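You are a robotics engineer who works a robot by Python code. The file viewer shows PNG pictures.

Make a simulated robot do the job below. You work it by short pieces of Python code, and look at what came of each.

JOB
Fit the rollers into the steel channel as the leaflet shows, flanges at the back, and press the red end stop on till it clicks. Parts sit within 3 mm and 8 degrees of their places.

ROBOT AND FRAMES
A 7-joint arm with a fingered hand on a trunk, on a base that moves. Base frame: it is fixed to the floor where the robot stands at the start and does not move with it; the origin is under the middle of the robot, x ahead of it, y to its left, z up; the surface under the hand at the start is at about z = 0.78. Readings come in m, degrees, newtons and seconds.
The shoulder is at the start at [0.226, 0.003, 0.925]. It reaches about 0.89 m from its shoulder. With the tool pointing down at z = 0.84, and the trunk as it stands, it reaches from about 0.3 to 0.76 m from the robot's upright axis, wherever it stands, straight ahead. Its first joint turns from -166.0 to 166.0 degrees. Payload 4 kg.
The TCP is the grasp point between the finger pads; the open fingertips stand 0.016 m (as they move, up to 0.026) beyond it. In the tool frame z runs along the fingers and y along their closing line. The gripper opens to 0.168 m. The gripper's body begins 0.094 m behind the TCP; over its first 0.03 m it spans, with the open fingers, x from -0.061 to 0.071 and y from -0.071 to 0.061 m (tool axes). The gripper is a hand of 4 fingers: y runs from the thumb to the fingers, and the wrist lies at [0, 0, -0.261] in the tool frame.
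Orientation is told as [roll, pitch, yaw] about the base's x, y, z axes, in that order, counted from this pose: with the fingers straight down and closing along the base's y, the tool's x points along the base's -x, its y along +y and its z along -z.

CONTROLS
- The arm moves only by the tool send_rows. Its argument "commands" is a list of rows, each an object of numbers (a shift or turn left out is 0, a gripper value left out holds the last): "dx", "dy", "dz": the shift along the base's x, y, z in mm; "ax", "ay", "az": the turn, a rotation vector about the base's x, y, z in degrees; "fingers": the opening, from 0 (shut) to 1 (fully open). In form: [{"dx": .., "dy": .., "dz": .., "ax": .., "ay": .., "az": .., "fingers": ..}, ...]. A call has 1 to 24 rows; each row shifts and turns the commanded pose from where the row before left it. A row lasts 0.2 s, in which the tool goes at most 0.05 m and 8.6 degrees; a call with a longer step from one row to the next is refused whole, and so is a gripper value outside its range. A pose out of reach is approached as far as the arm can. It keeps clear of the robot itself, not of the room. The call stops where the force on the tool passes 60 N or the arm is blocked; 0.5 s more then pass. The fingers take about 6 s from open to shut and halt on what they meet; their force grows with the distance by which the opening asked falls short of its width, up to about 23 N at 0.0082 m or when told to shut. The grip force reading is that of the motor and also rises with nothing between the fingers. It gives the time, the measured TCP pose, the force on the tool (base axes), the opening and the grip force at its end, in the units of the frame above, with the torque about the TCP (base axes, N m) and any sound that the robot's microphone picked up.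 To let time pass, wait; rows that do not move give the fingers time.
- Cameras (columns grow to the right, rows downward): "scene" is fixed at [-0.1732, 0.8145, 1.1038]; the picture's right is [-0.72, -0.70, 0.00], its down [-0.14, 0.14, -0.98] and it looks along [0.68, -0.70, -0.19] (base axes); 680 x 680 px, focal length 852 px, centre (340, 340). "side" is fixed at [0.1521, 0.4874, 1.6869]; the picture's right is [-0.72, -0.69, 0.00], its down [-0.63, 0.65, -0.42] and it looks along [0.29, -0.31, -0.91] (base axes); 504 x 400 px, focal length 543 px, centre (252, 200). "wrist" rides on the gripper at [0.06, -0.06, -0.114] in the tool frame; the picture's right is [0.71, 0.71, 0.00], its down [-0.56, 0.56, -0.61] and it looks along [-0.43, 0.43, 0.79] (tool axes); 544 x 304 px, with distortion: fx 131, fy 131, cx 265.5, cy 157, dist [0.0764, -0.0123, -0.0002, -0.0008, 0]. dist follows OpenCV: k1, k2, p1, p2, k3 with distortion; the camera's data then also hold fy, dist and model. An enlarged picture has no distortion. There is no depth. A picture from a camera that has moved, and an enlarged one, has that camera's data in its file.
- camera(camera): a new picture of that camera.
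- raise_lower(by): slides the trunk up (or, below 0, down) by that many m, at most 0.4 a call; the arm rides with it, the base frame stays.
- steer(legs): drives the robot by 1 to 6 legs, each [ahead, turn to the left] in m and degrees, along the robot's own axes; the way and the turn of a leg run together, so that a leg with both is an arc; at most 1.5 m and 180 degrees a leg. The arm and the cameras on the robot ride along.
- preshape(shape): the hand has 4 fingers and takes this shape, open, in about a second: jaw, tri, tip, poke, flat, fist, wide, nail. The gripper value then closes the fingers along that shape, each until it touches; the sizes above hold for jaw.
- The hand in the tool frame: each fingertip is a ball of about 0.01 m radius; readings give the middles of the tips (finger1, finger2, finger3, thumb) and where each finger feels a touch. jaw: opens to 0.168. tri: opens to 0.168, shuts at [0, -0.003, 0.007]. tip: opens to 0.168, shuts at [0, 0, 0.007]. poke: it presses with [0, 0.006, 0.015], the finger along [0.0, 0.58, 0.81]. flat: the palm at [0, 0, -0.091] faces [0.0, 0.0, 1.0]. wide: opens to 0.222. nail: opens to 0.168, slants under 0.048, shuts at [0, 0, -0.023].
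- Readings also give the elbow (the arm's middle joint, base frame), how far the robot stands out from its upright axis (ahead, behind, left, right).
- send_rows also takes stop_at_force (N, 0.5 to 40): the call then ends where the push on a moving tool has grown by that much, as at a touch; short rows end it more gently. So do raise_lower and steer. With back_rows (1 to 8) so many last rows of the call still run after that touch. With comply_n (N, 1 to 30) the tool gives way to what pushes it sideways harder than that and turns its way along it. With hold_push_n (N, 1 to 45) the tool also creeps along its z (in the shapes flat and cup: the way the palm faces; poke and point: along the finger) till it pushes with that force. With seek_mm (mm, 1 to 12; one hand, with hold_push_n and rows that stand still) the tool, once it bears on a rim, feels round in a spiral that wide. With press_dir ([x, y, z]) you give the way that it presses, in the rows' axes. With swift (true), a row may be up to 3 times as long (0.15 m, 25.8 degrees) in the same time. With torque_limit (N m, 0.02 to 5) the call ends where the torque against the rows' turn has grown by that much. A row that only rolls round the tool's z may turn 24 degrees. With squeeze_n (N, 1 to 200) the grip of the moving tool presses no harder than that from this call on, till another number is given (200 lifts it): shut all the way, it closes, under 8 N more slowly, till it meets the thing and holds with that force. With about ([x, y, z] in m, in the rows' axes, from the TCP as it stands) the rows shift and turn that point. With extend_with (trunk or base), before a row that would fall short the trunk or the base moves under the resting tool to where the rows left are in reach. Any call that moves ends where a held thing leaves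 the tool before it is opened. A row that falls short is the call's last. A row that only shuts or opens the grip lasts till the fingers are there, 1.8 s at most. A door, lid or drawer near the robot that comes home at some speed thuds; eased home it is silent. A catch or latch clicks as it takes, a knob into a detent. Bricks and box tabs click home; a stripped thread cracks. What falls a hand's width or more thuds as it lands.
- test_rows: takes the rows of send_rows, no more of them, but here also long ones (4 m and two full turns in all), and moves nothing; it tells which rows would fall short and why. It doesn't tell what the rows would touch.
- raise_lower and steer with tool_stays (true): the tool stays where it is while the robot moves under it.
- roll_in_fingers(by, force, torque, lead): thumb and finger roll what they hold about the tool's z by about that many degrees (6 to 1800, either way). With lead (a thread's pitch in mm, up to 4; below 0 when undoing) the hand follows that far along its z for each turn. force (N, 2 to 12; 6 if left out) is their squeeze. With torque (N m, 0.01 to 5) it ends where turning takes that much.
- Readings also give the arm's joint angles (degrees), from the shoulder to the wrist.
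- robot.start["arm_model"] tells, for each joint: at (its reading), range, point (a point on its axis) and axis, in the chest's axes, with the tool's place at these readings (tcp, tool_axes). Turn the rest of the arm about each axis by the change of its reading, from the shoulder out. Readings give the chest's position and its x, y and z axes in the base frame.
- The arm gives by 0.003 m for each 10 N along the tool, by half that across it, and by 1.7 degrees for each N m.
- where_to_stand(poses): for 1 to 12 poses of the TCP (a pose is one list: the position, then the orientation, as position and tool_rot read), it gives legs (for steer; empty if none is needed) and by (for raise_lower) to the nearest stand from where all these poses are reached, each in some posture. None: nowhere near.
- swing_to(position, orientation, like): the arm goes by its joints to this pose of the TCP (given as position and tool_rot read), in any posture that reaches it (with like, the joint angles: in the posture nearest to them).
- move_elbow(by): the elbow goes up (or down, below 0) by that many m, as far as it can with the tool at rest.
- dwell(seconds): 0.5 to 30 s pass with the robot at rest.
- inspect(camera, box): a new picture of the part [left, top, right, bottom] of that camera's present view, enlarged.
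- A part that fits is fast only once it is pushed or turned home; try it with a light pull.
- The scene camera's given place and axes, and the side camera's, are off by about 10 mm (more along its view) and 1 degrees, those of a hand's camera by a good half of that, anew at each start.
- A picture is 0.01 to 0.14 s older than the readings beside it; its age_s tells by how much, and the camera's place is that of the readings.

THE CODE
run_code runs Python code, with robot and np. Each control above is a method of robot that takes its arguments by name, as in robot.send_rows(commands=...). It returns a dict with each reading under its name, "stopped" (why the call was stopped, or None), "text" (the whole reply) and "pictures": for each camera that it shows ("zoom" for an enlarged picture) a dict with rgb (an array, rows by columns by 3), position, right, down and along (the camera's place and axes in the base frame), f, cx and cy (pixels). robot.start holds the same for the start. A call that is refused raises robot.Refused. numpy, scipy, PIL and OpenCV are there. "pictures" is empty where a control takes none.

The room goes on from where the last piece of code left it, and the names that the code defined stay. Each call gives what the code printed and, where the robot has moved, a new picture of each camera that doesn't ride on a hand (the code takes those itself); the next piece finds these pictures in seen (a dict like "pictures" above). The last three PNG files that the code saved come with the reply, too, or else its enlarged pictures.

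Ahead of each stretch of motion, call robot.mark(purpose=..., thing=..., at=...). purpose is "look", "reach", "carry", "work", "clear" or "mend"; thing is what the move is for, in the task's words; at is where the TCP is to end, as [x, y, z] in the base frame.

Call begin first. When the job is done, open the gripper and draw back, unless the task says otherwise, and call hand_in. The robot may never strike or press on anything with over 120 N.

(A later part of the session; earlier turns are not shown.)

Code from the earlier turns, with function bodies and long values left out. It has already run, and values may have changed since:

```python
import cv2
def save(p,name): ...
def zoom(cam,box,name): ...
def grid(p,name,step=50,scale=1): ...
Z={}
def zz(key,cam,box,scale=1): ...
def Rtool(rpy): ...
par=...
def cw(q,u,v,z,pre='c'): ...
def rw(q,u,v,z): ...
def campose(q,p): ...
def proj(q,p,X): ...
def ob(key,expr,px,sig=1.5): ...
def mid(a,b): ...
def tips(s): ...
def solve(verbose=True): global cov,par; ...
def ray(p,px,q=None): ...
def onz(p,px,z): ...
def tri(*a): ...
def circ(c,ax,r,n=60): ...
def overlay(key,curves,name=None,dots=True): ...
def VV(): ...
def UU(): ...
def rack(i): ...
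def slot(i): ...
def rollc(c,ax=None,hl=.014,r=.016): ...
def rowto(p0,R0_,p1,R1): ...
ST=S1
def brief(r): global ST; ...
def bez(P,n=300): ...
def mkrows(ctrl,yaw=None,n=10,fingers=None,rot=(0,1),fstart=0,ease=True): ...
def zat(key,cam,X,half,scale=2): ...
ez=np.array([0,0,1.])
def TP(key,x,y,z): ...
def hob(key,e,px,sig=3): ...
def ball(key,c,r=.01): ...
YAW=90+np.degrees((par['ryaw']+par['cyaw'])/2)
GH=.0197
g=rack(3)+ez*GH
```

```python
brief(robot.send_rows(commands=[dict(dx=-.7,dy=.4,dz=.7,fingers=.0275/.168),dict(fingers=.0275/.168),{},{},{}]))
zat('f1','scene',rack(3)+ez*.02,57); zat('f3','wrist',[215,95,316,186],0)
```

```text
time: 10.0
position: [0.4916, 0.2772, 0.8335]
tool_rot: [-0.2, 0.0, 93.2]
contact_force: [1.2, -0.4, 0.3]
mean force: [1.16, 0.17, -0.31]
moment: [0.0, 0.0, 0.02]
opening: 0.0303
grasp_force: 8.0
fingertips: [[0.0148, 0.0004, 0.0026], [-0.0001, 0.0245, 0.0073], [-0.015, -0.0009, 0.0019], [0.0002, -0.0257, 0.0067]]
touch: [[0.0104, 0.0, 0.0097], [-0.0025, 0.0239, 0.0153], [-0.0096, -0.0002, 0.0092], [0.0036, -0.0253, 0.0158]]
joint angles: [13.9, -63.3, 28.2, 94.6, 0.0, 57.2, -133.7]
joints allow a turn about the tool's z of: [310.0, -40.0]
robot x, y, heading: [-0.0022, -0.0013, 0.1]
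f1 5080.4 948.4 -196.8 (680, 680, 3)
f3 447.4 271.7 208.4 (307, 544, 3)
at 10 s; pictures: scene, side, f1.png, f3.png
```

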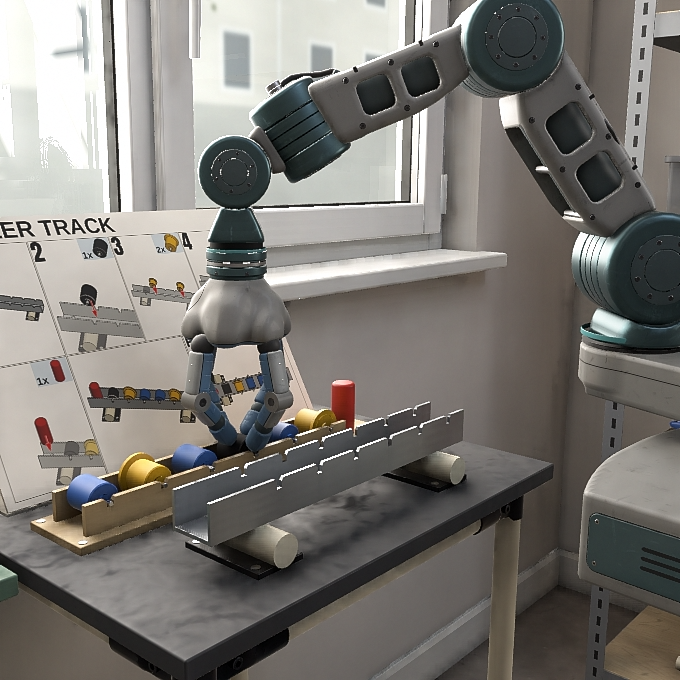

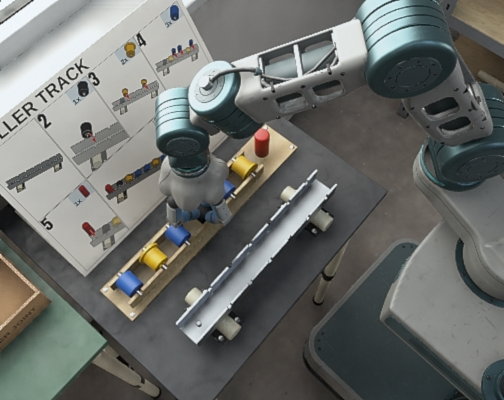

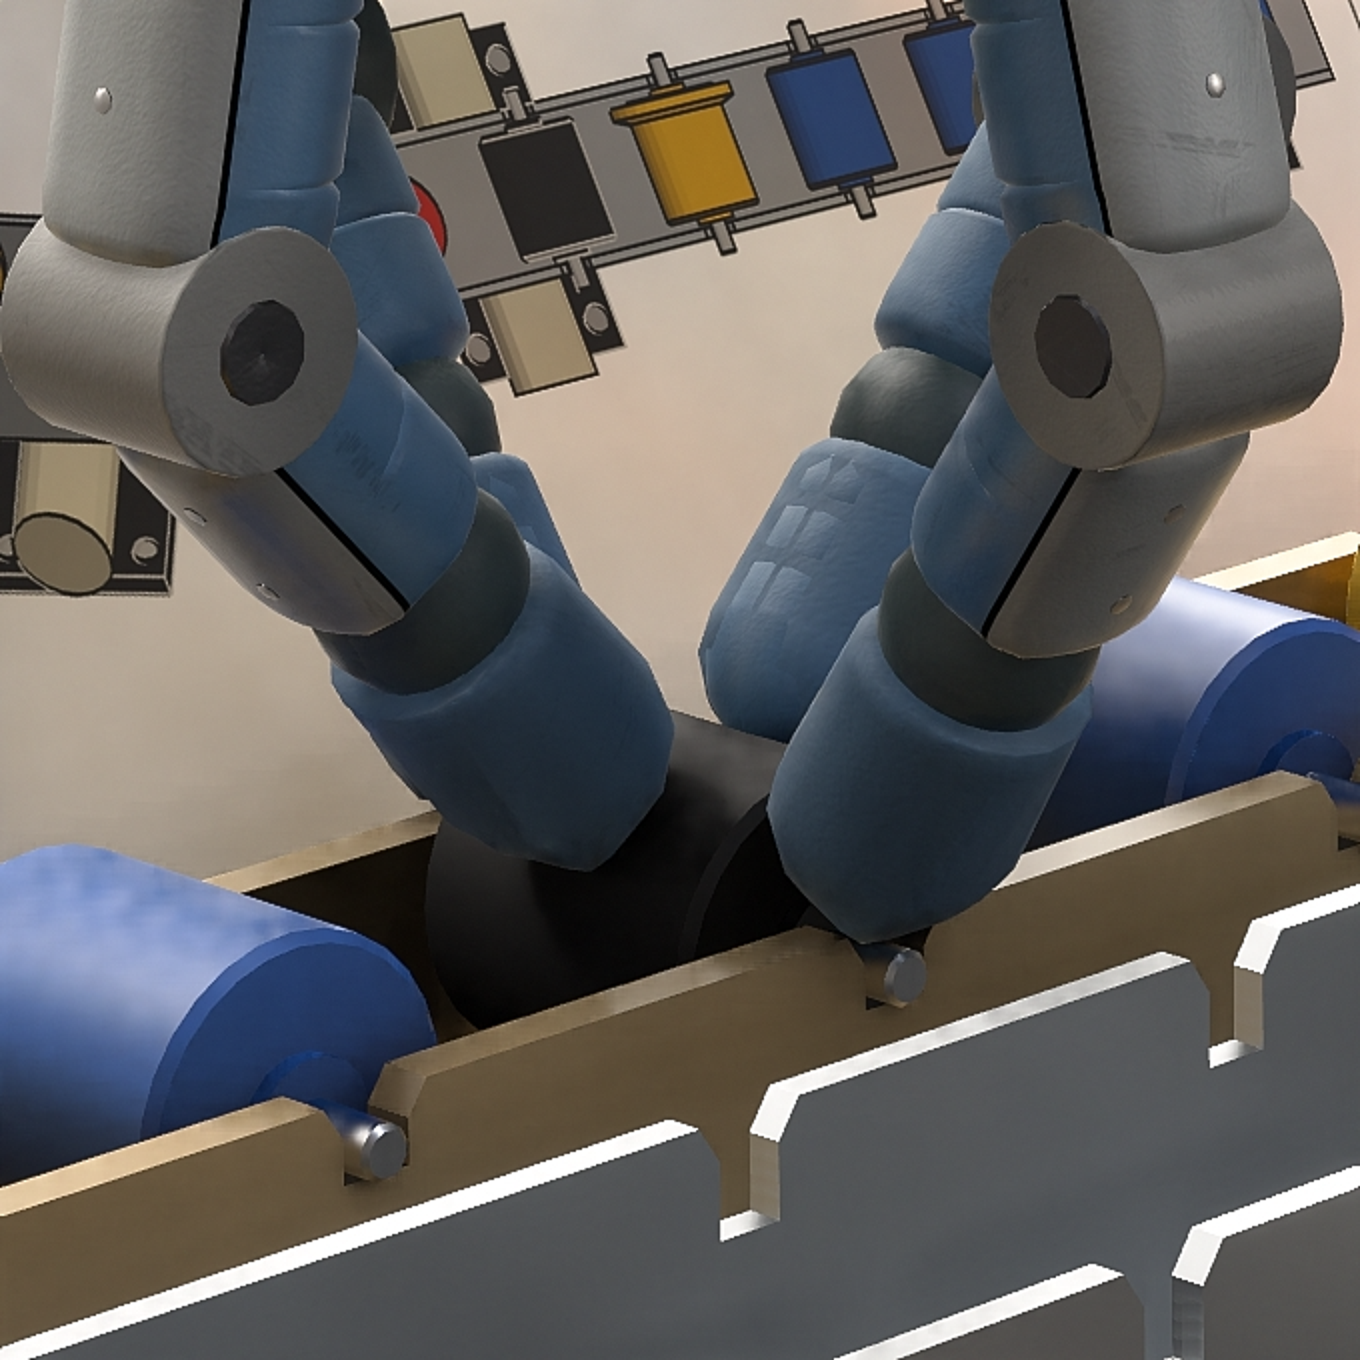

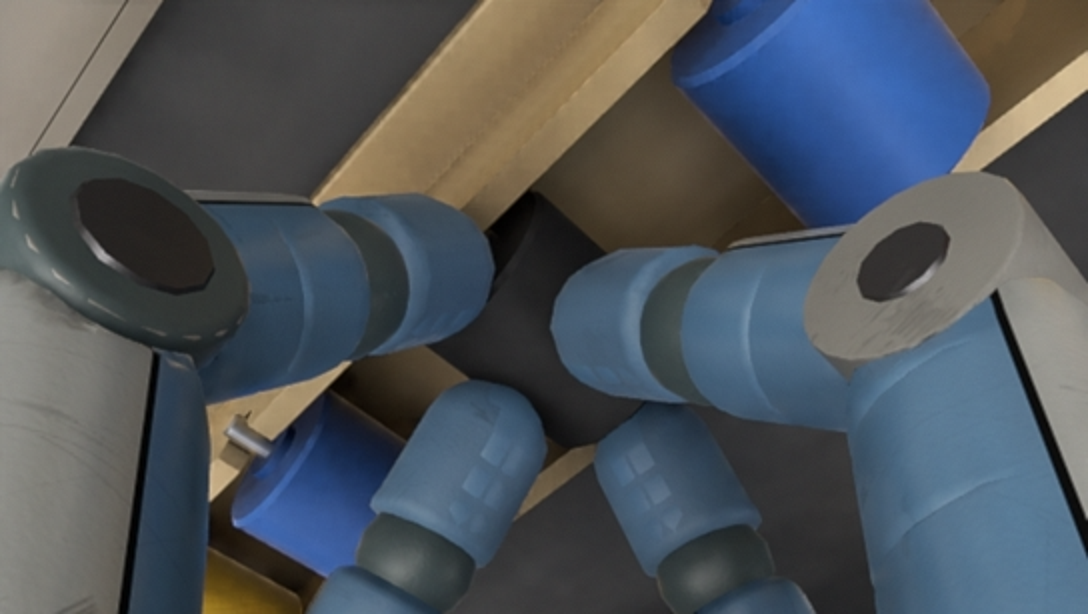

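```python
robot.mark(purpose='carry',thing='black roller',at=[float(v) for v in slot(0)+ez*.021])
p=np.array(ST['position'])
brief(robot.send_rows(commands=mkrows([p+ez*.025],n=5)))
zat('g1','scene',rack(3)+ez*.04,57); zat('g3','wrist',[215,95,316,186],0); zat('g2','side',rack(3)+ez*.025,42)
```

```text
time: 11.4
position: [0.4915, 0.2766, 0.8576]
tool_rot: [-0.2, 0.0, 93.2]
contact_force: [0.5, 0.4, 0.2]
moment: [-0.03, -0.01, 0.0]
opening: 0.0306
grasp_force: 9.1
fingertips: [[0.0143, 0.0008, 0.0014], [-0.0003, 0.0243, 0.0064], [-0.0145, 0.0004, 0.0031], [-0.0002, -0.0233, 0.0061]]
touch: [[0.0122, 0.0009, 0.0119], [-0.0003, 0.0172, 0.0062], [-0.0124, 0.0, 0.011], [0.0, -0.0172, 0.0068]]
joint angles: [13.2, -62.6, 25.7, 93.2, 0.0, 61.0, -133.8]
joints allow a turn about the tool's z of: [310.0, -40.0]
robot x, y, heading: [-0.0022, -0.0013, 0.1]
g1 5080.4 948.4 -83.5 (680, 680, 3)
g3 447.4 271.7 208.4 (307, 544, 3)
g2 3255.7 570.0 170.0 (400, 504, 3)
at 11 s; pictures: scene, side, g1.png, g3.png, g2.png
```

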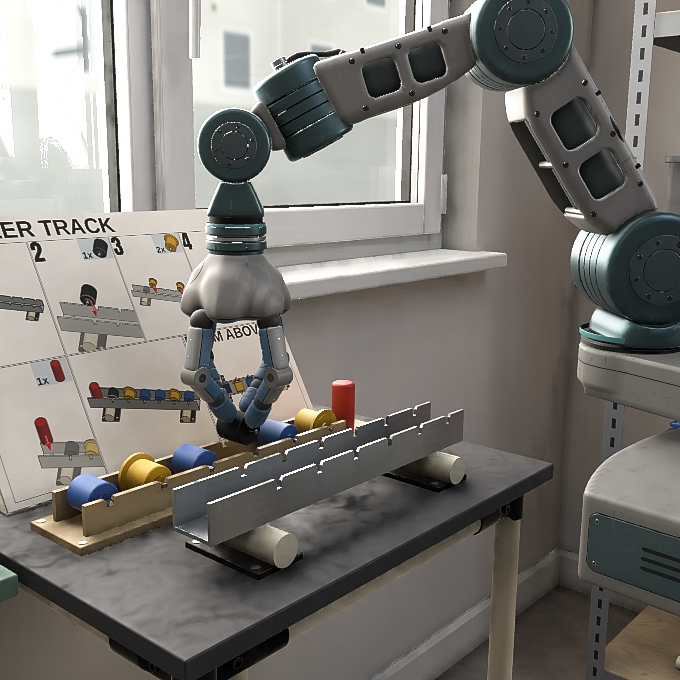

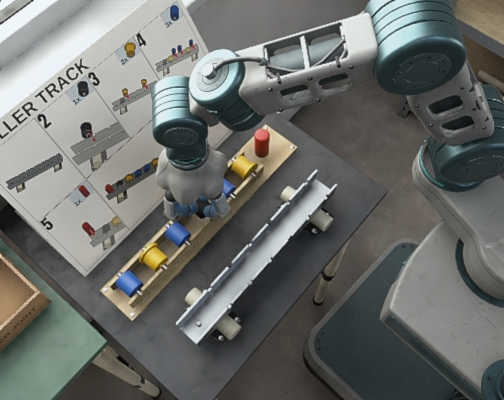

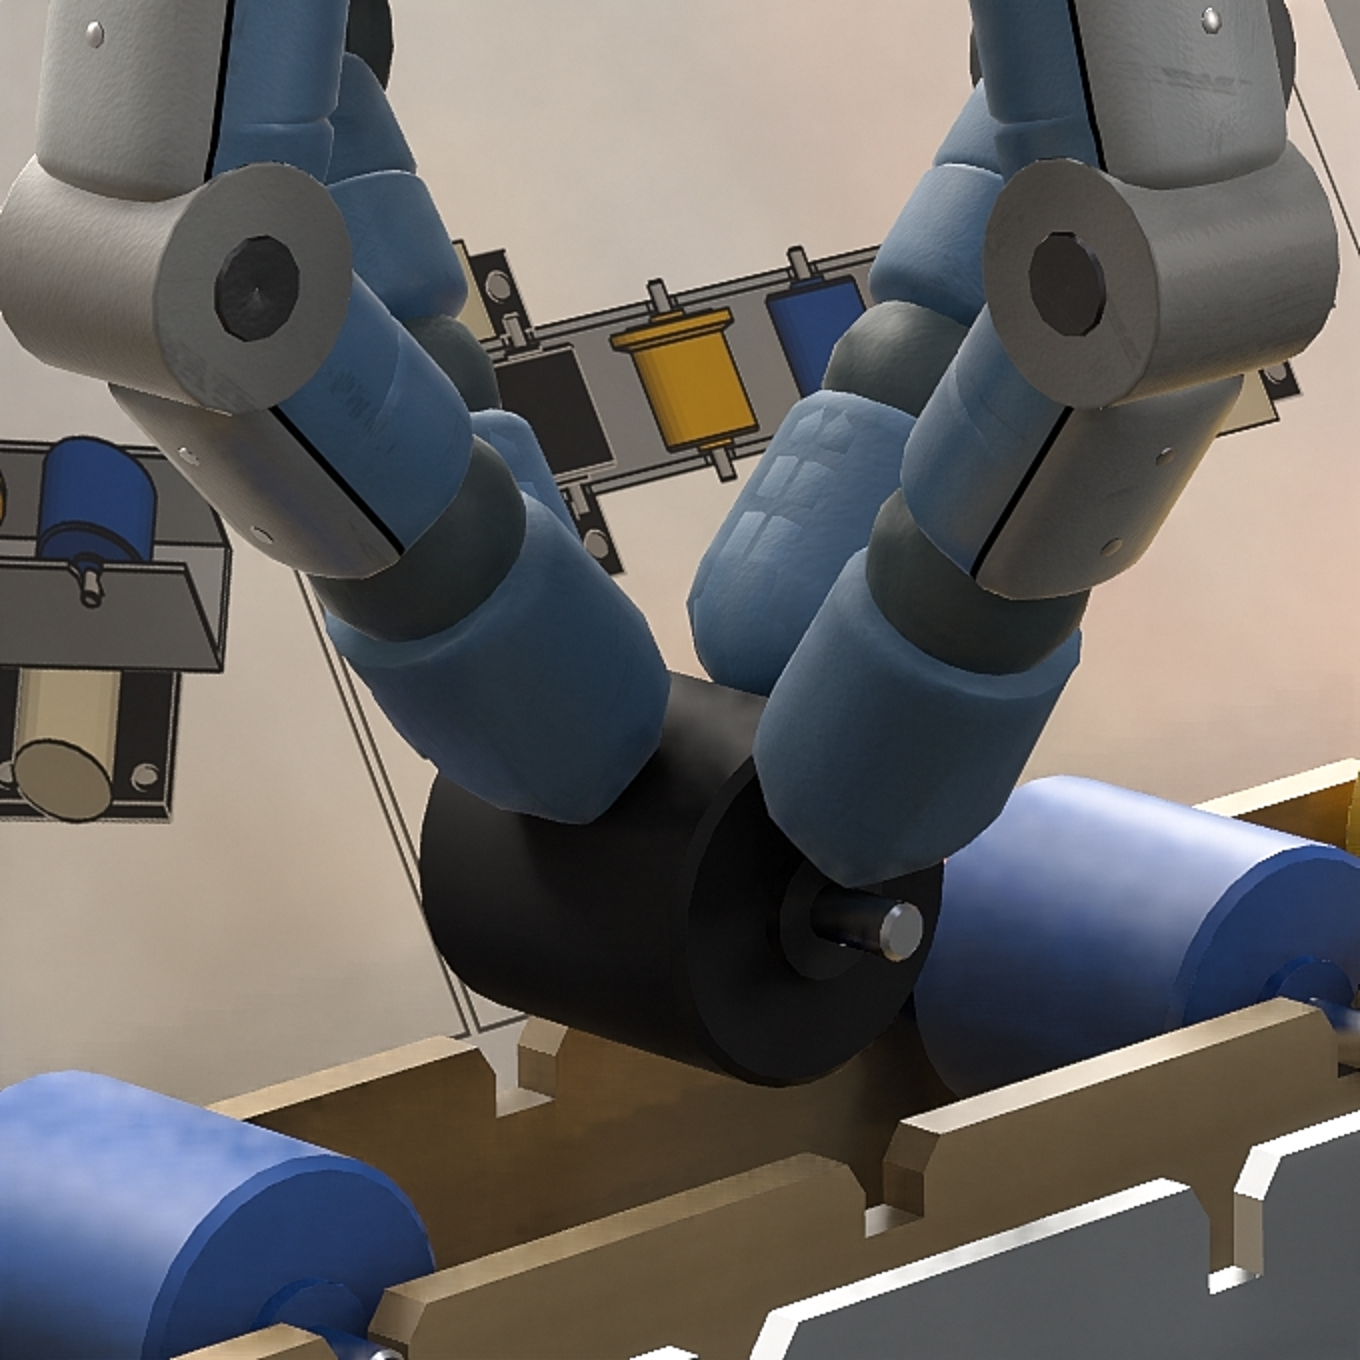

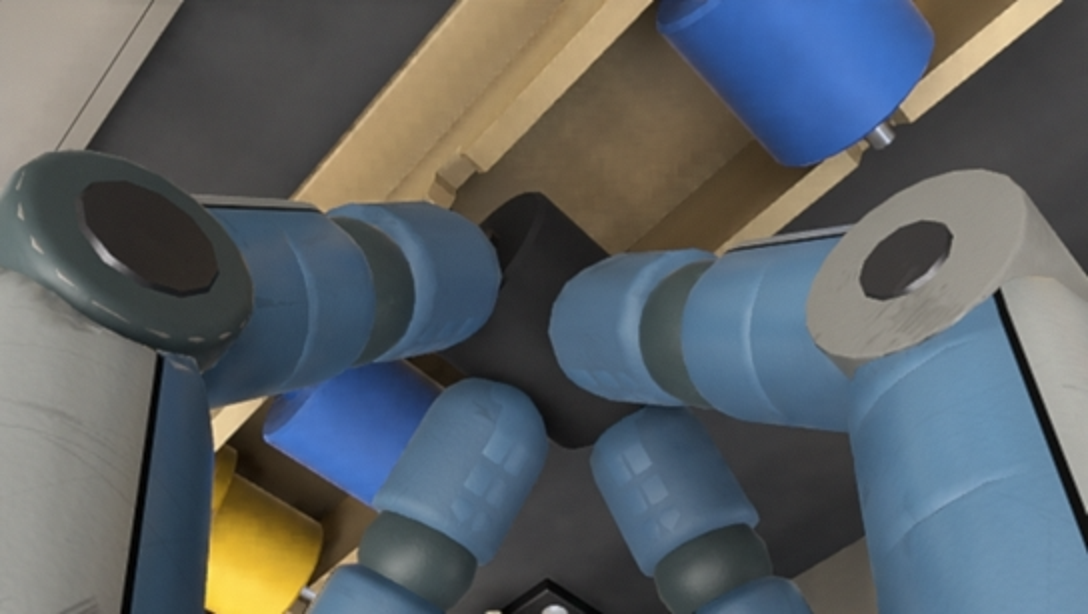

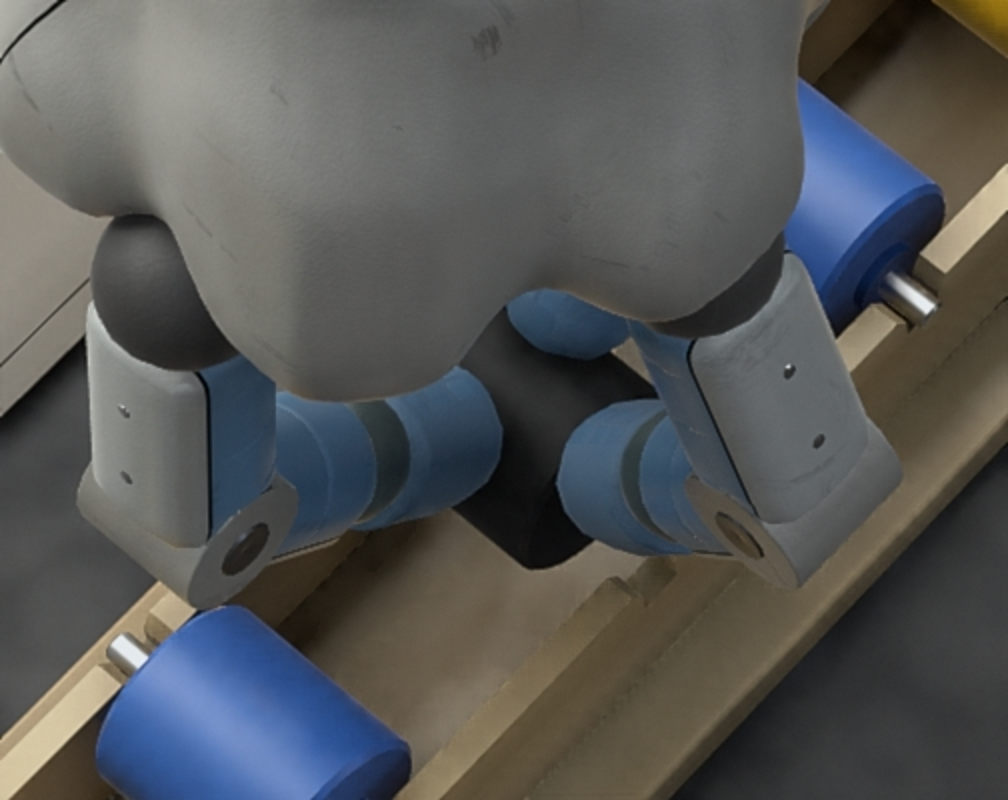

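```python
brief(robot.dwell(seconds=1.0))
zat('h1','scene',rack(3)+ez*.04,57)
def shift(k1,k2,c,half=20,srch=15):
    a=cv2.cvtColor(Z[k1]['rgb'],cv2.COLOR_RGB2GRAY);b=cv2.cvtColor(Z[k2]['rgb'],cv2.COLOR_RGB2GRAY);x,y=int(c[0]/2),int(c[1]/2)
    m=cv2.matchTemplate(b[y-half-srch:y+half+srch,x-half-srch:x+half+srch],a[y-half:y+half,x-half:x+half],cv2.TM_CCOEFF_NORMED)
    m=cv2.resize(m,None,fx=8,fy=8,interpolation=cv2.INTER_CUBIC);j=np.unravel_index(m.argmax(),m.shape);return ((j[1]+.5)/8-.5-srch)*2,((j[0]+.5)/8-.5-srch)*2,m.max()
print(shift('g1','h1',(902,932)),shift('g1','h1',(1065,283),30))
```

```text
time: 12.4
position: [0.4916, 0.2766, 0.8574]
tool_rot: [-0.2, 0.0, 93.2]
contact_force: [-0.5, -0.6, -0.5]
mean force: [-0.05, -0.2, -0.08]
moment: [-0.02, -0.02, 0.03]
opening: 0.0306
grasp_force: 9.5
fingertips: [[0.0143, 0.0008, 0.0014], [-0.0003, 0.0243, 0.0064], [-0.0141, 0.0004, 0.002], [-0.0002, -0.0233, 0.0061]]
touch: [[0.0106, 0.0008, 0.0108], [0.0003, 0.0163, 0.0062], [-0.0122, -0.0015, 0.0101], [0.0003, -0.0166, 0.0054]]
joint angles: [13.2, -62.6, 25.7, 93.1, 0.0, 61.0, -133.8]
robot x, y, heading: [-0.0022, -0.0013, 0.1]
h1 5080.4 948.4 -83.5 (680, 680, 3)
(np.float64(-1.625), np.float64(3.125), np.float32(0.9711534)) (np.float64(-0.625), np.float64(1.625), np.float32(0.9731581))
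at 12 s; pictures: scene, side, h1.png
```

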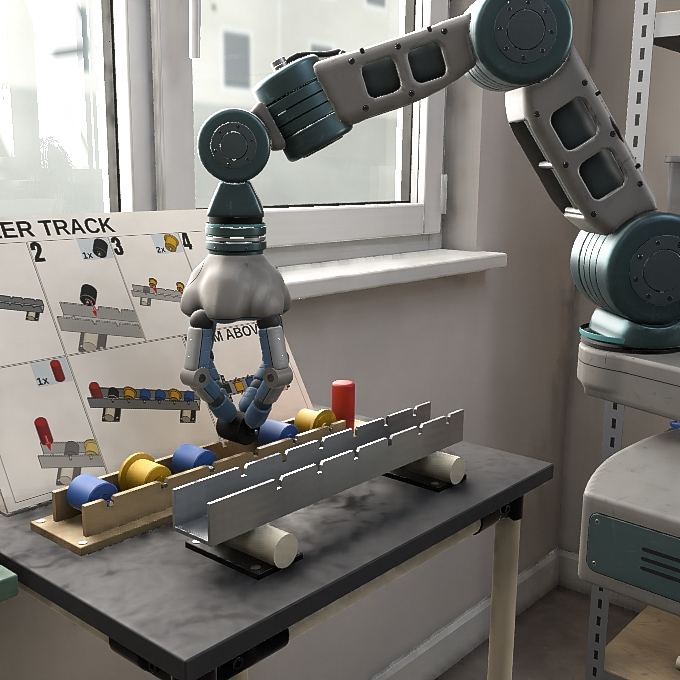

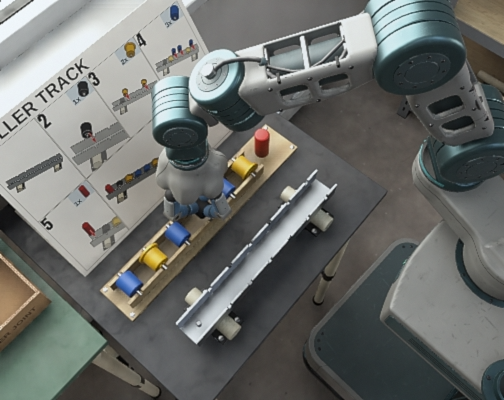

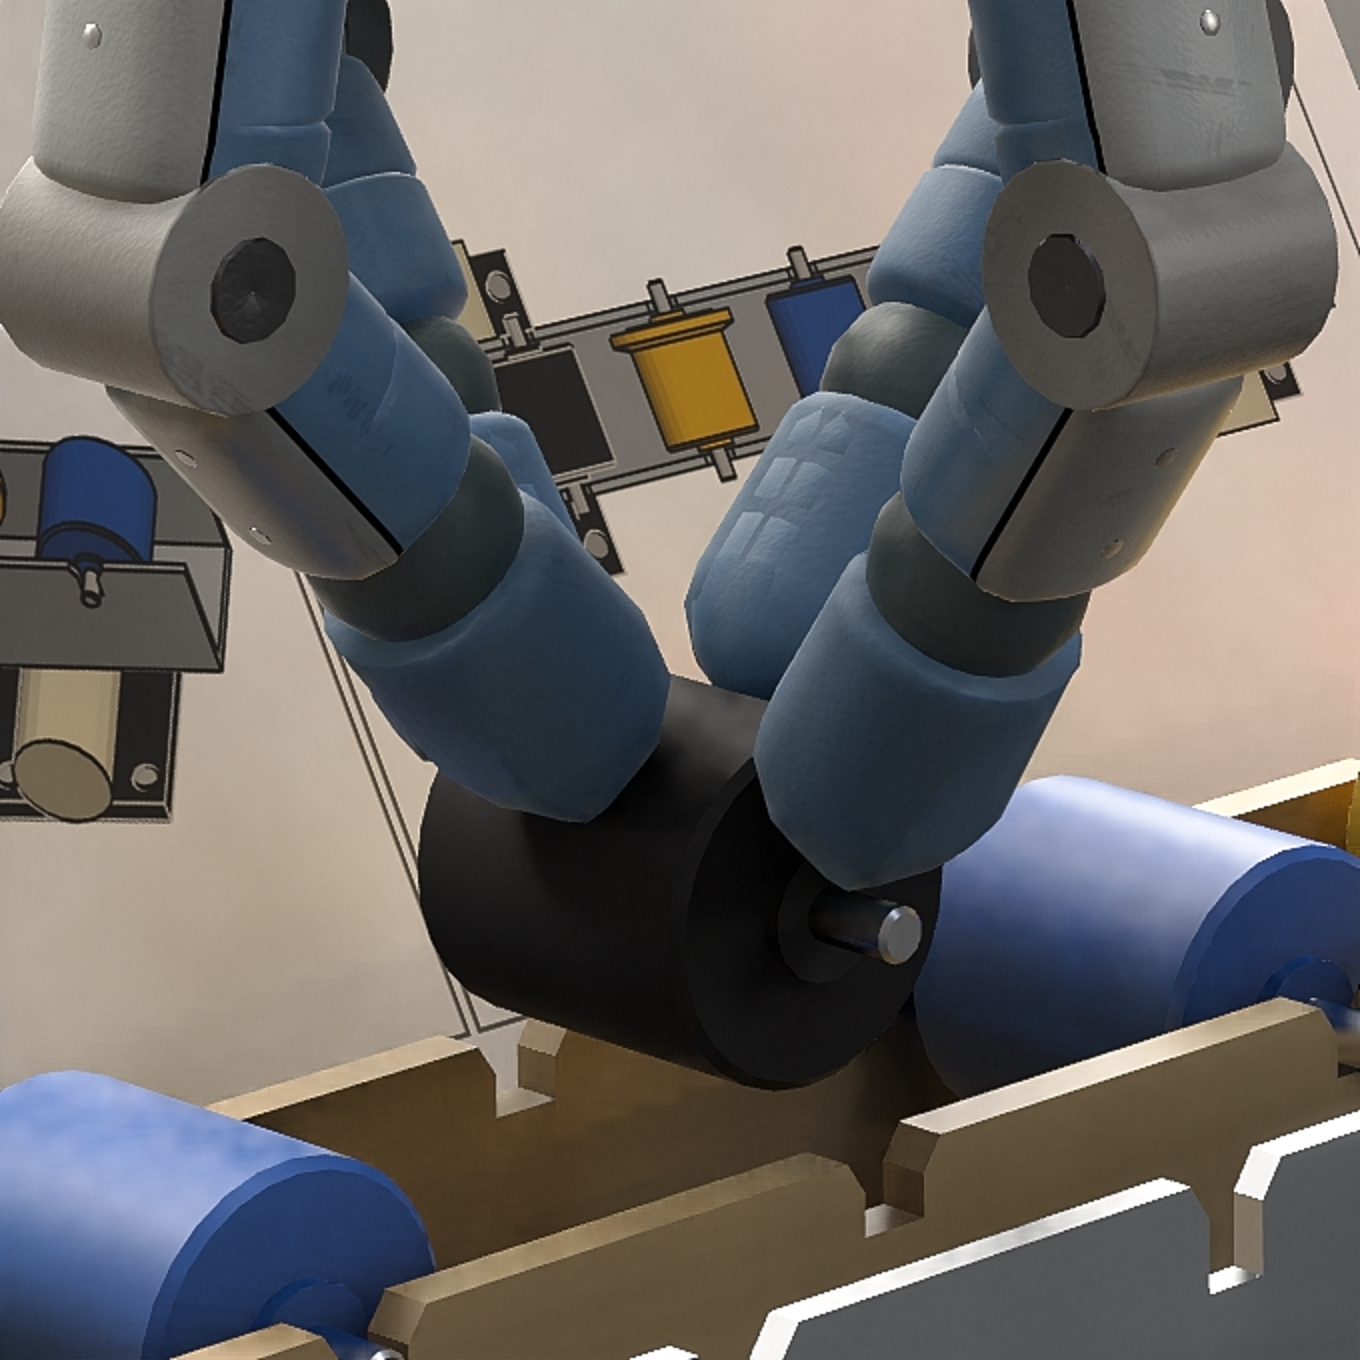

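```python
def uvz(X):
    a=par['cyaw'];d=np.array(X)-[par['cx'],par['cy'],0]
    return np.array([d@[np.sin(a),-np.cos(a),0],d@[np.cos(a),np.sin(a),0],d[2]])
def pathof(rows):
    return np.array(ST['position'])+np.cumsum([[r.get('dx',0),r.get('dy',0),r.get('dz',0)] for r in rows],0)/1000
HOLD=.021
p=np.array(ST['position']); t=slot(0)+ez*(HOLD+.024)
rows=mkrows([[p[0],p[1],.935],[t[0],t[1],.945],t],yaw=YAW,n=12)
P=np.array([uvz(x) for x in pathof(rows)]); print(P)
assert all(z>.897 for u,v,z in P if .004<v<.055)
brief(robot.send_rows(commands=rows))
zat('i1','scene',slot(0)+ez*.025,57); zat('i3','wrist',[215,95,316,186],0); zat('i2','side',slot(0)+ez*.015,42)
c=TP('i1',0,0,HOLD); print(uvz(c)-uvz(slot(0)))
def notch(i): return [np.array([cw(par,par['u0']+i*par['pitch']+du,v,par['zn']) for du in(-.0032,.0032) for v in(-.023,-.02,.02,.023)])]
for k in('i1','i2','i3'): overlay(k,rollc(c,hl=.0152)+notch(0))
```

```text
[[0.1738 0.1341 0.8658]
 [0.1714 0.1308 0.8788]
 [0.1653 0.1226 0.8935]
 [0.1555 0.1092 0.9064]
 [0.143  0.0923 0.9161]
 [0.129  0.0733 0.922 ]
 [0.1147 0.0539 0.9242]
 [0.101  0.0352 0.9225]
 [0.0889 0.0189 0.9169]
 [0.08   0.0068 0.9072]
 [0.0758 0.001  0.8957]
 [0.075  0.     0.8874]]
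time: 15.2
position: [0.3512, 0.3692, 0.8882]
tool_rot: [0.4, 0.0, 93.6]
contact_force: [0.2, -0.5, -1.4]
moment: [0.02, 0.03, 0.04]
opening: 0.0306
grasp_force: 8.0
fingertips: [[0.0143, 0.0008, 0.0014], [-0.0003, 0.0243, 0.0064], [-0.0141, 0.0004, 0.002], [-0.0002, -0.0233, 0.0061]]
touch: [[0.0115, 0.0013, 0.0104], [0.0007, 0.017, 0.0057], [-0.011, -0.0012, 0.0111], [0.0003, -0.0169, 0.0062]]
joint angles: [1.1, -72.0, 18.9, 97.0, -0.9, 64.2, -111.8]
joints allow a turn about the tool's z of: [290.0, -60.0]
robot x, y, heading: [-0.0022, -0.0013, 0.1]
i1 5080.4 823.2 -316.1 (680, 680, 3)
i3 447.4 271.7 208.4 (307, 544, 3)
i2 3255.7 456.0 -364.0 (400, 504, 3)
[-0.0021  0.0003  0.0248]
at 15 s; pictures: scene, side, i1o.png, i2o.png, i3o.png
```

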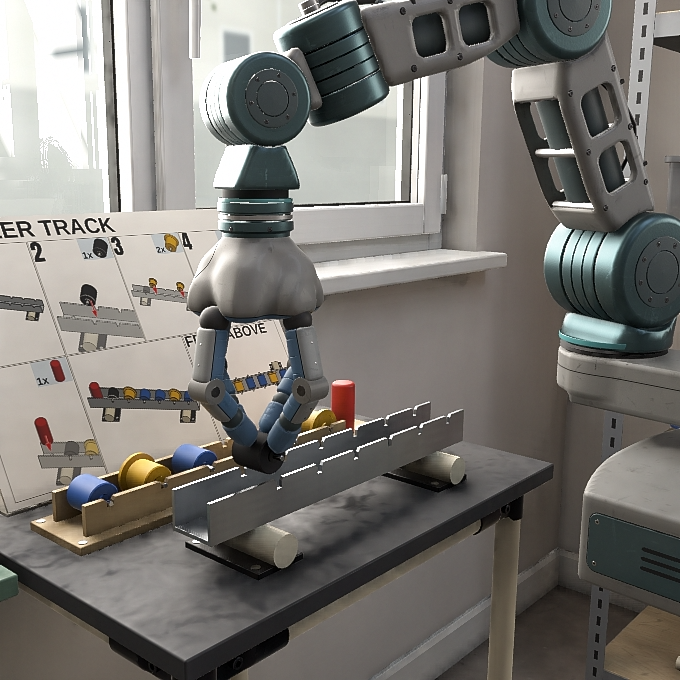

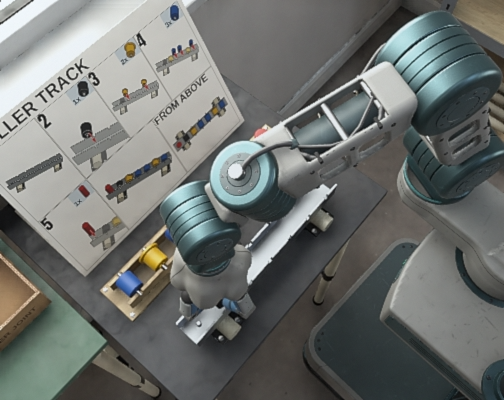

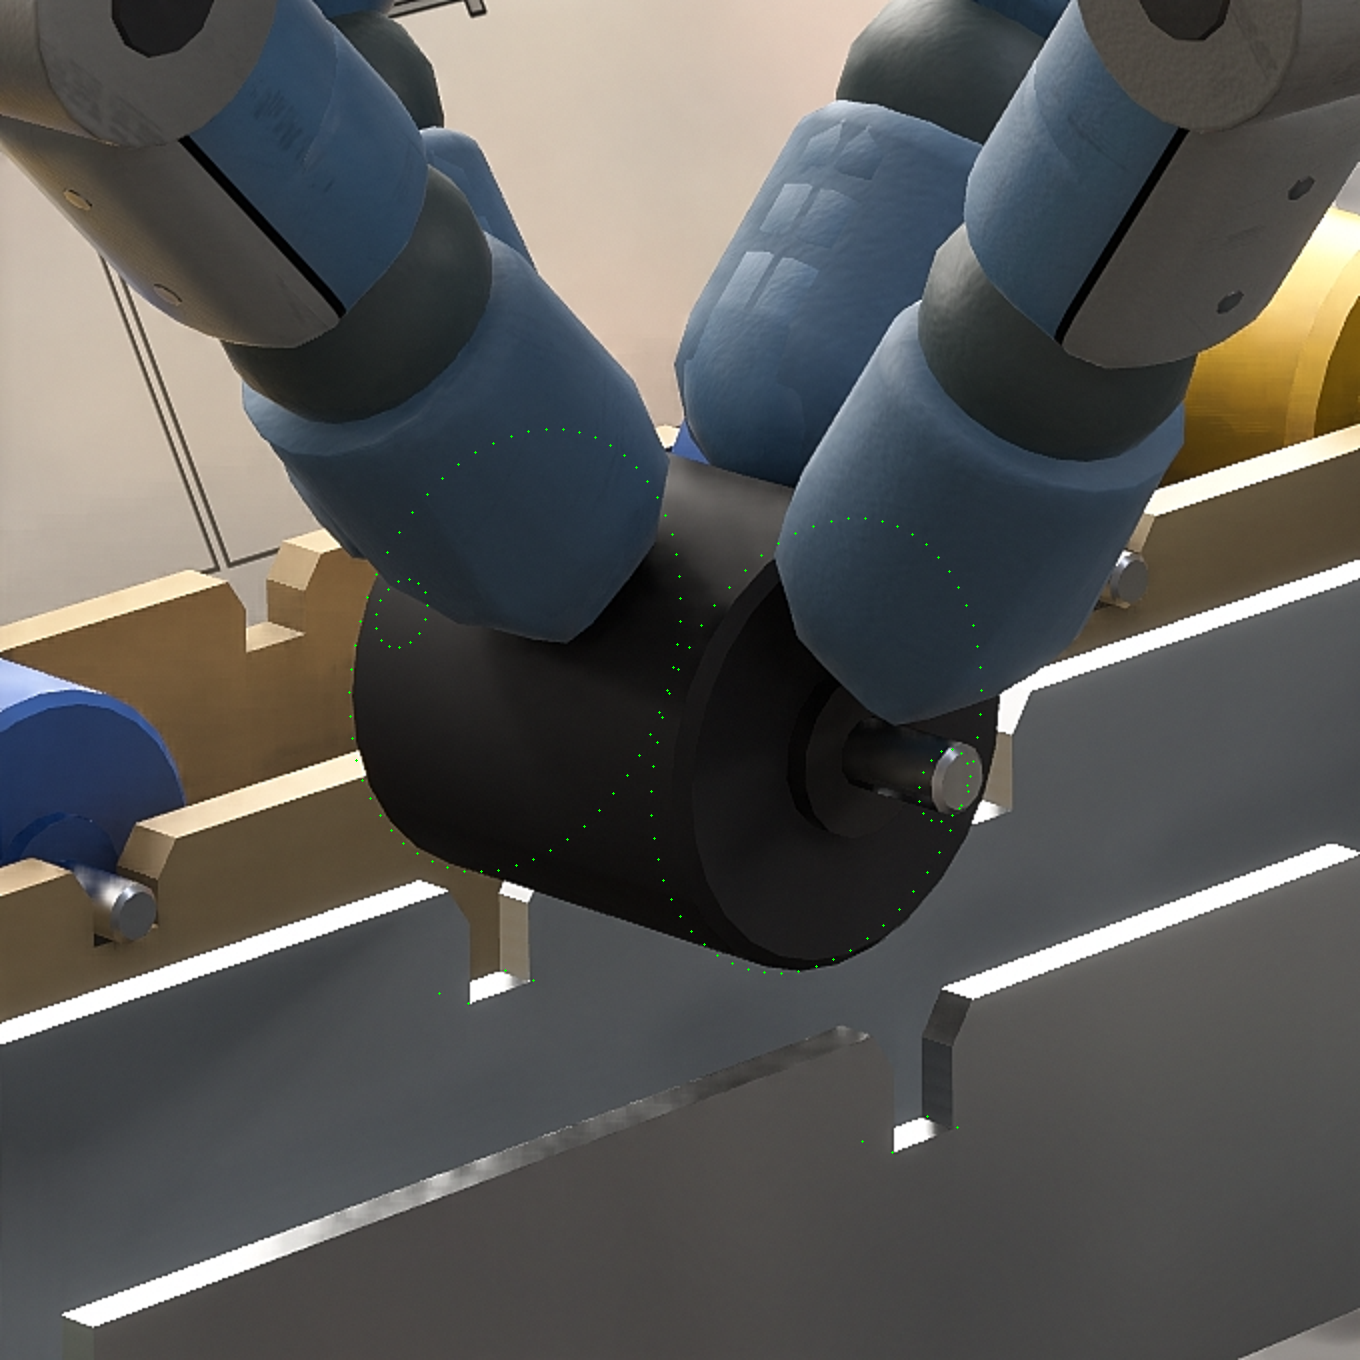

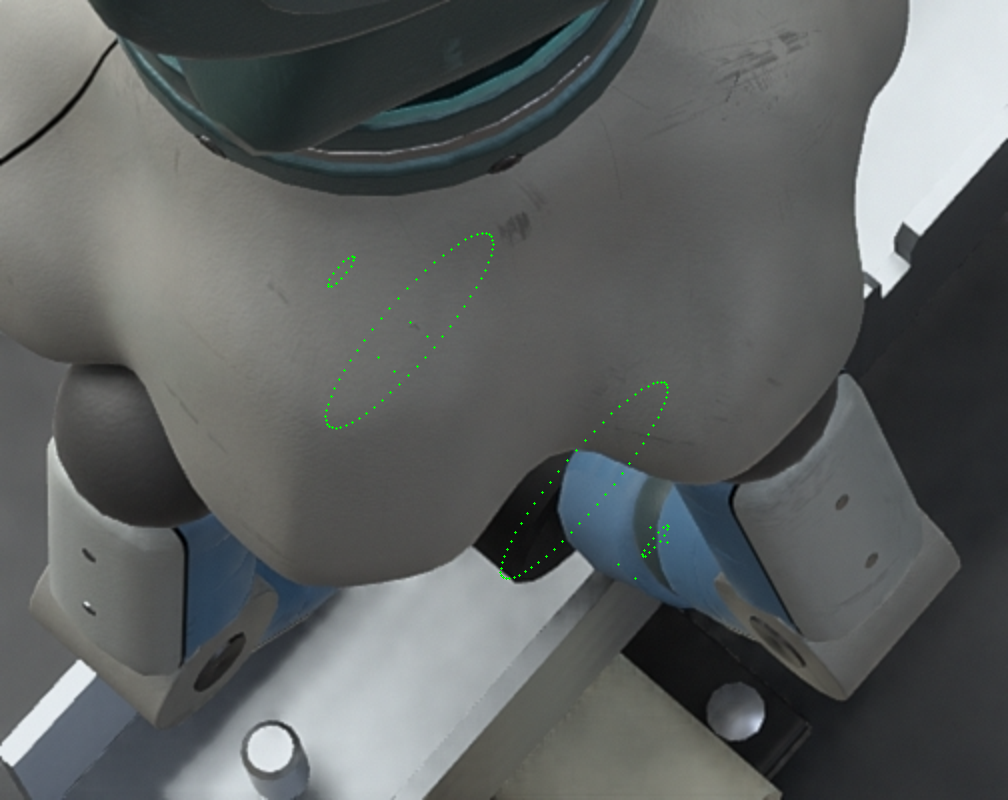

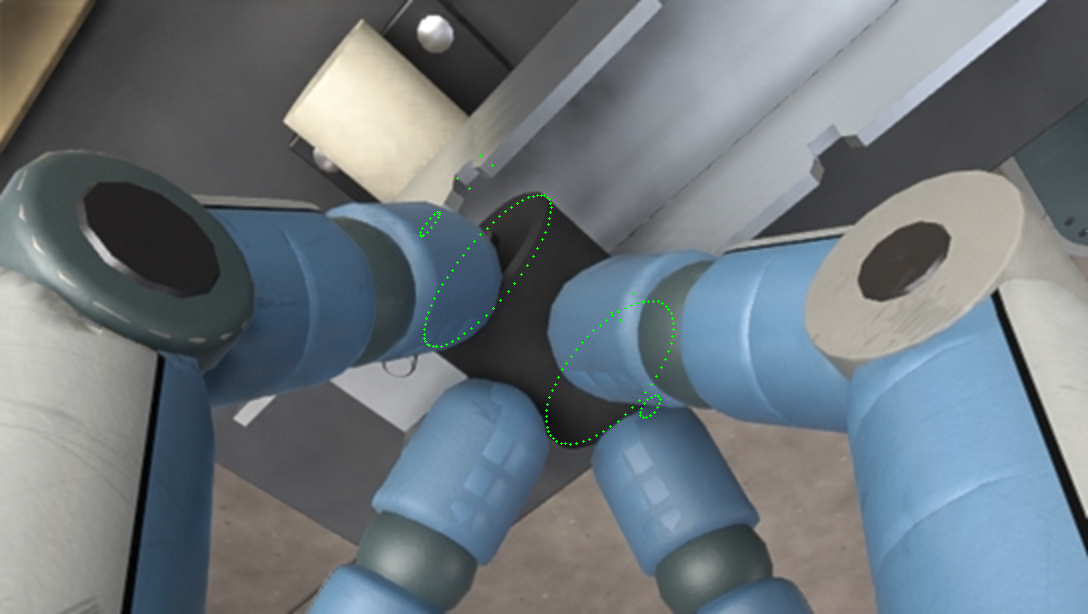

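```python
t=slot(0)+ez*(HOLD+.0012)-UU()*.0006
robot.mark(purpose='carry',thing='black roller',at=[float(v) for v in t])
brief(robot.send_rows(commands=mkrows([t+ez*.016,t+ez*.01,t],n=6,ease=False),stop_at_force=3))
zat('j1','scene',slot(0)+ez*.02,57); print(t)
```

```text
time: 16.8
position: [0.3519, 0.3663, 0.8638]
tool_rot: [0.4, 0.0, 93.5]
contact_force: [-0.3, 0.1, -0.9]
moment: [0.02, 0.0, -0.01]
opening: 0.0306
grasp_force: 8.3
fingertips: [[0.0143, 0.0008, 0.0014], [-0.0003, 0.0243, 0.0064], [-0.0141, 0.0004, 0.002], [-0.0002, -0.0233, 0.0061]]
touch: [[0.0111, 0.001, 0.0113], [0.0006, 0.0167, 0.0053], [-0.0119, -0.0006, 0.0114], [0.0003, -0.0175, 0.0056]]
joint angles: [4.3, -75.4, 22.1, 97.1, -0.8, 60.8, -111.7]
joints allow a turn about the tool's z of: [290.0, -60.0]
robot x, y, heading: [-0.0022, -0.0013, 0.1]
j1 5080.4 823.2 -351.9 (680, 680, 3)
[0.3509 0.3677 0.8646]
at 17 s; pictures: scene, side, j1.png
```

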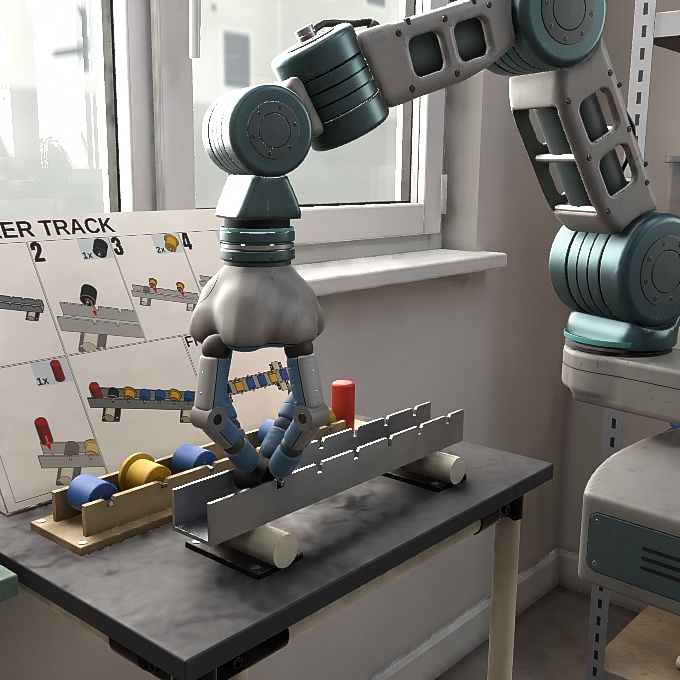

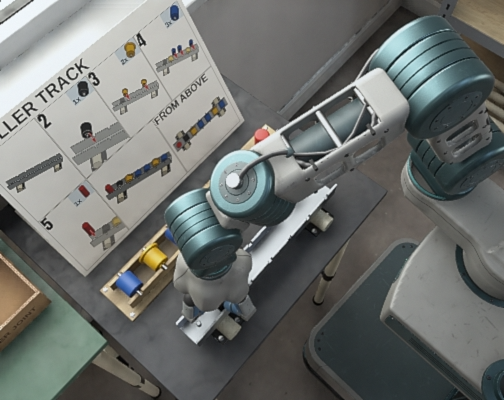

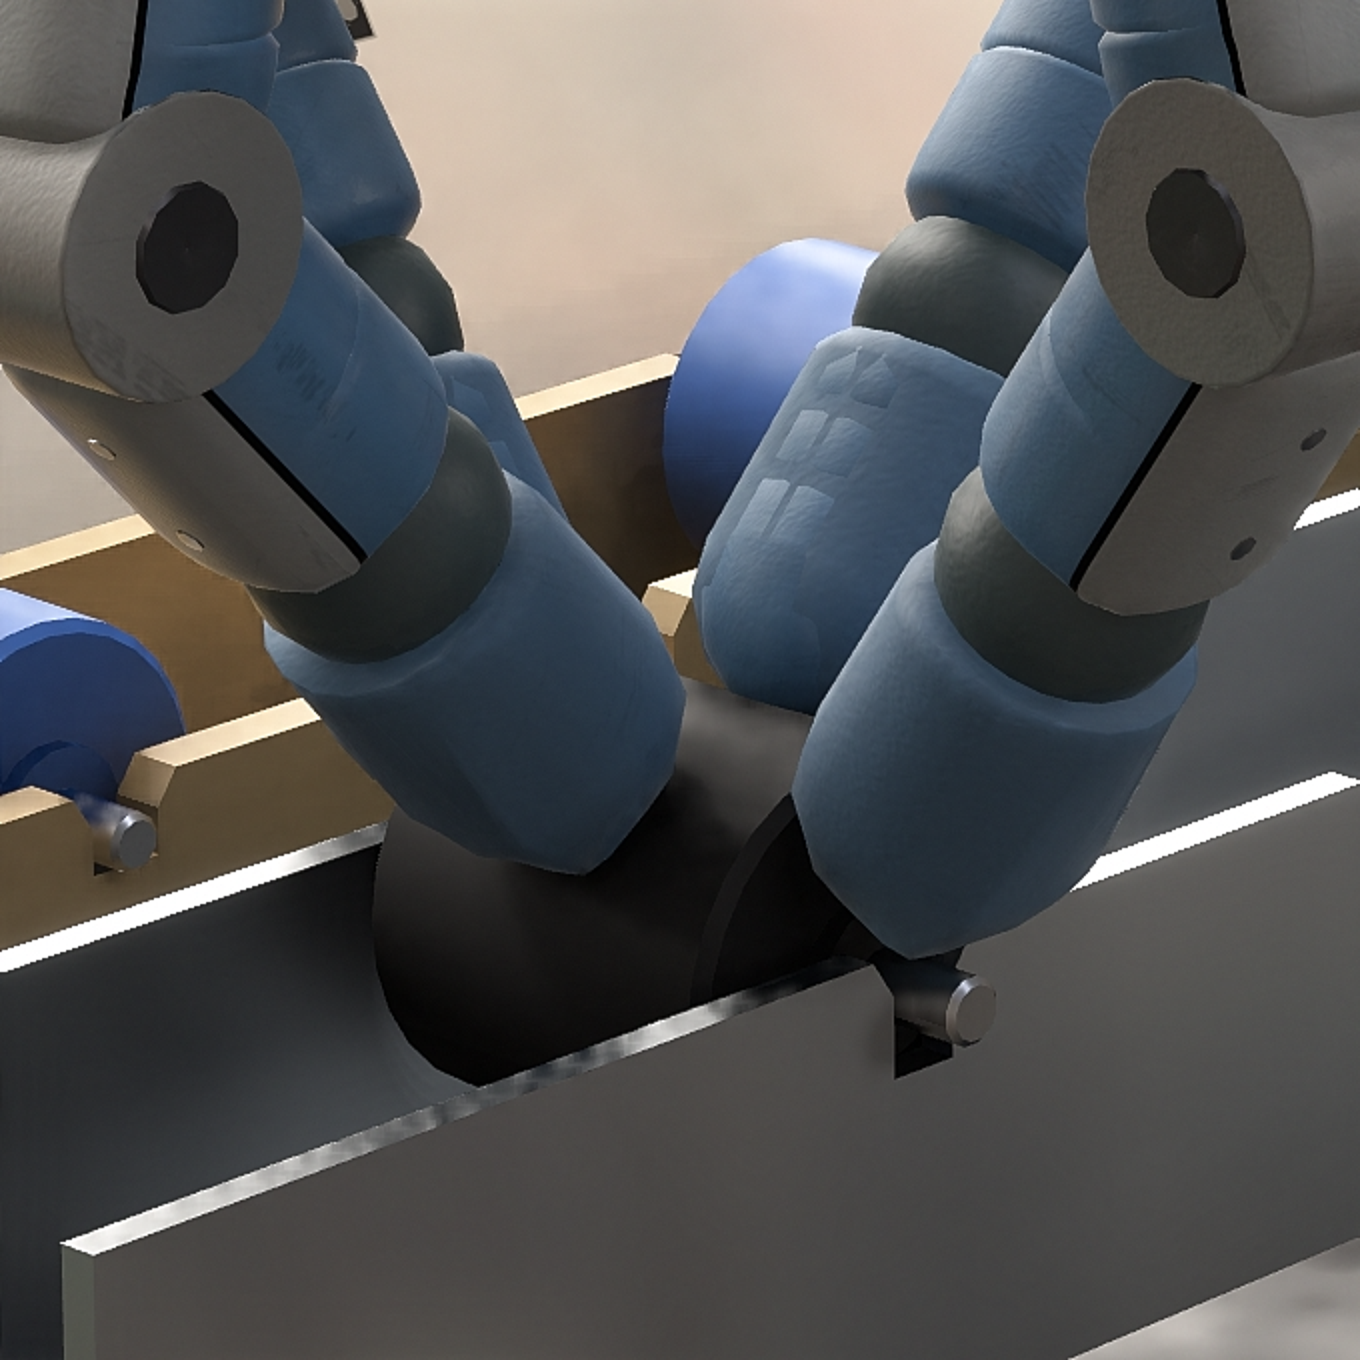

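```python
OPEN=.043/.168
def fl(x): return [float(v) for v in x]
robot.mark(purpose='clear',thing='black roller',at=fl(np.array(ST['position'])-ez*.001))
brief(robot.send_rows(commands=[dict(dz=-1.0),dict(fingers=OPEN)]))
zat('k1','scene',slot(0)+ez*.02,57,1)
if ST['opening']>.039 and not ST['stopped']:
    p=np.array(ST['position']); g=rack(1)+ez*GH; h=g+ez*.022
    robot.mark(purpose='reach',thing='first yellow roller',at=fl(g))
    rows=mkrows([[p[0],p[1],.925],[h[0],h[1],.925],h],yaw=YAW,n=10)
    print(np.array([uvz(x) for x in pathof(rows)]))
    brief(robot.send_rows(commands=rows)); print(h)
    zat('k2','scene',rack(1)+ez*.03,65,1); zat('k3','side',slot(0)+VV()*.05,80,2)
```

```text
time: 18.1
position: [0.3505, 0.3673, 0.863]
tool_rot: [0.4, 0.0, 93.5]
contact_force: [0.2, -0.2, 0.2]
moment: [-0.02, -0.01, -0.01]
opening: 0.044
grasp_force: 0.1
fingertips: [[0.0299, -0.0003, 0.0062], [-0.0004, 0.0306, 0.0069], [-0.0301, 0.0, 0.0061], [0.0007, -0.0308, 0.0059]]
joint angles: [4.2, -75.4, 22.2, 97.3, -0.9, 60.5, -111.7]
joints allow a turn about the tool's z of: [290.0, -60.0]
robot x, y, heading: [-0.0022, -0.0013, 0.1]
k1 5080.4 823.2 -351.9 (680, 680, 3)
[[0.0746 0.0007 0.8722]
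 [0.0738 0.0075 0.8862]
 [0.0719 0.023  0.899 ]
 [0.0692 0.045  0.9067]
 [0.0661 0.0699 0.9084]
 [0.0631 0.0944 0.904 ]
 [0.0605 0.1153 0.8937]
 [0.0588 0.129  0.8788]
 [0.0581 0.1345 0.8643]
 [0.058  0.1353 0.855 ]]
time: 20.5
position: [0.4857, 0.392, 0.8555]
tool_rot: [0.1, -0.1, 93.6]
contact_force: [-0.2, -0.7, -0.7]
moment: [0.01, 0.01, -0.02]
opening: 0.0438
grasp_force: 0.1
fingertips: [[0.0314, 0.0, 0.0074], [-0.0004, 0.0306, 0.0069], [-0.0314, 0.0, 0.006], [0.0007, -0.0308, 0.0059]]
joint angles: [-1.7, -54.4, 37.1, 75.2, 0.1, 67.7, -127.6]
joints allow a turn about the tool's z of: [310.0, -40.0]
robot x, y, heading: [-0.0022, -0.0013, 0.1]
[0.4849 0.3926 0.855 ]
k2 4455.2 1360.0 -219.7 (680, 680, 3)
k3 1709.3 428.4 -42.5 (400, 504, 3)
at 21 s; pictures: scene, side, k1.png, k2.png, k3.png
```

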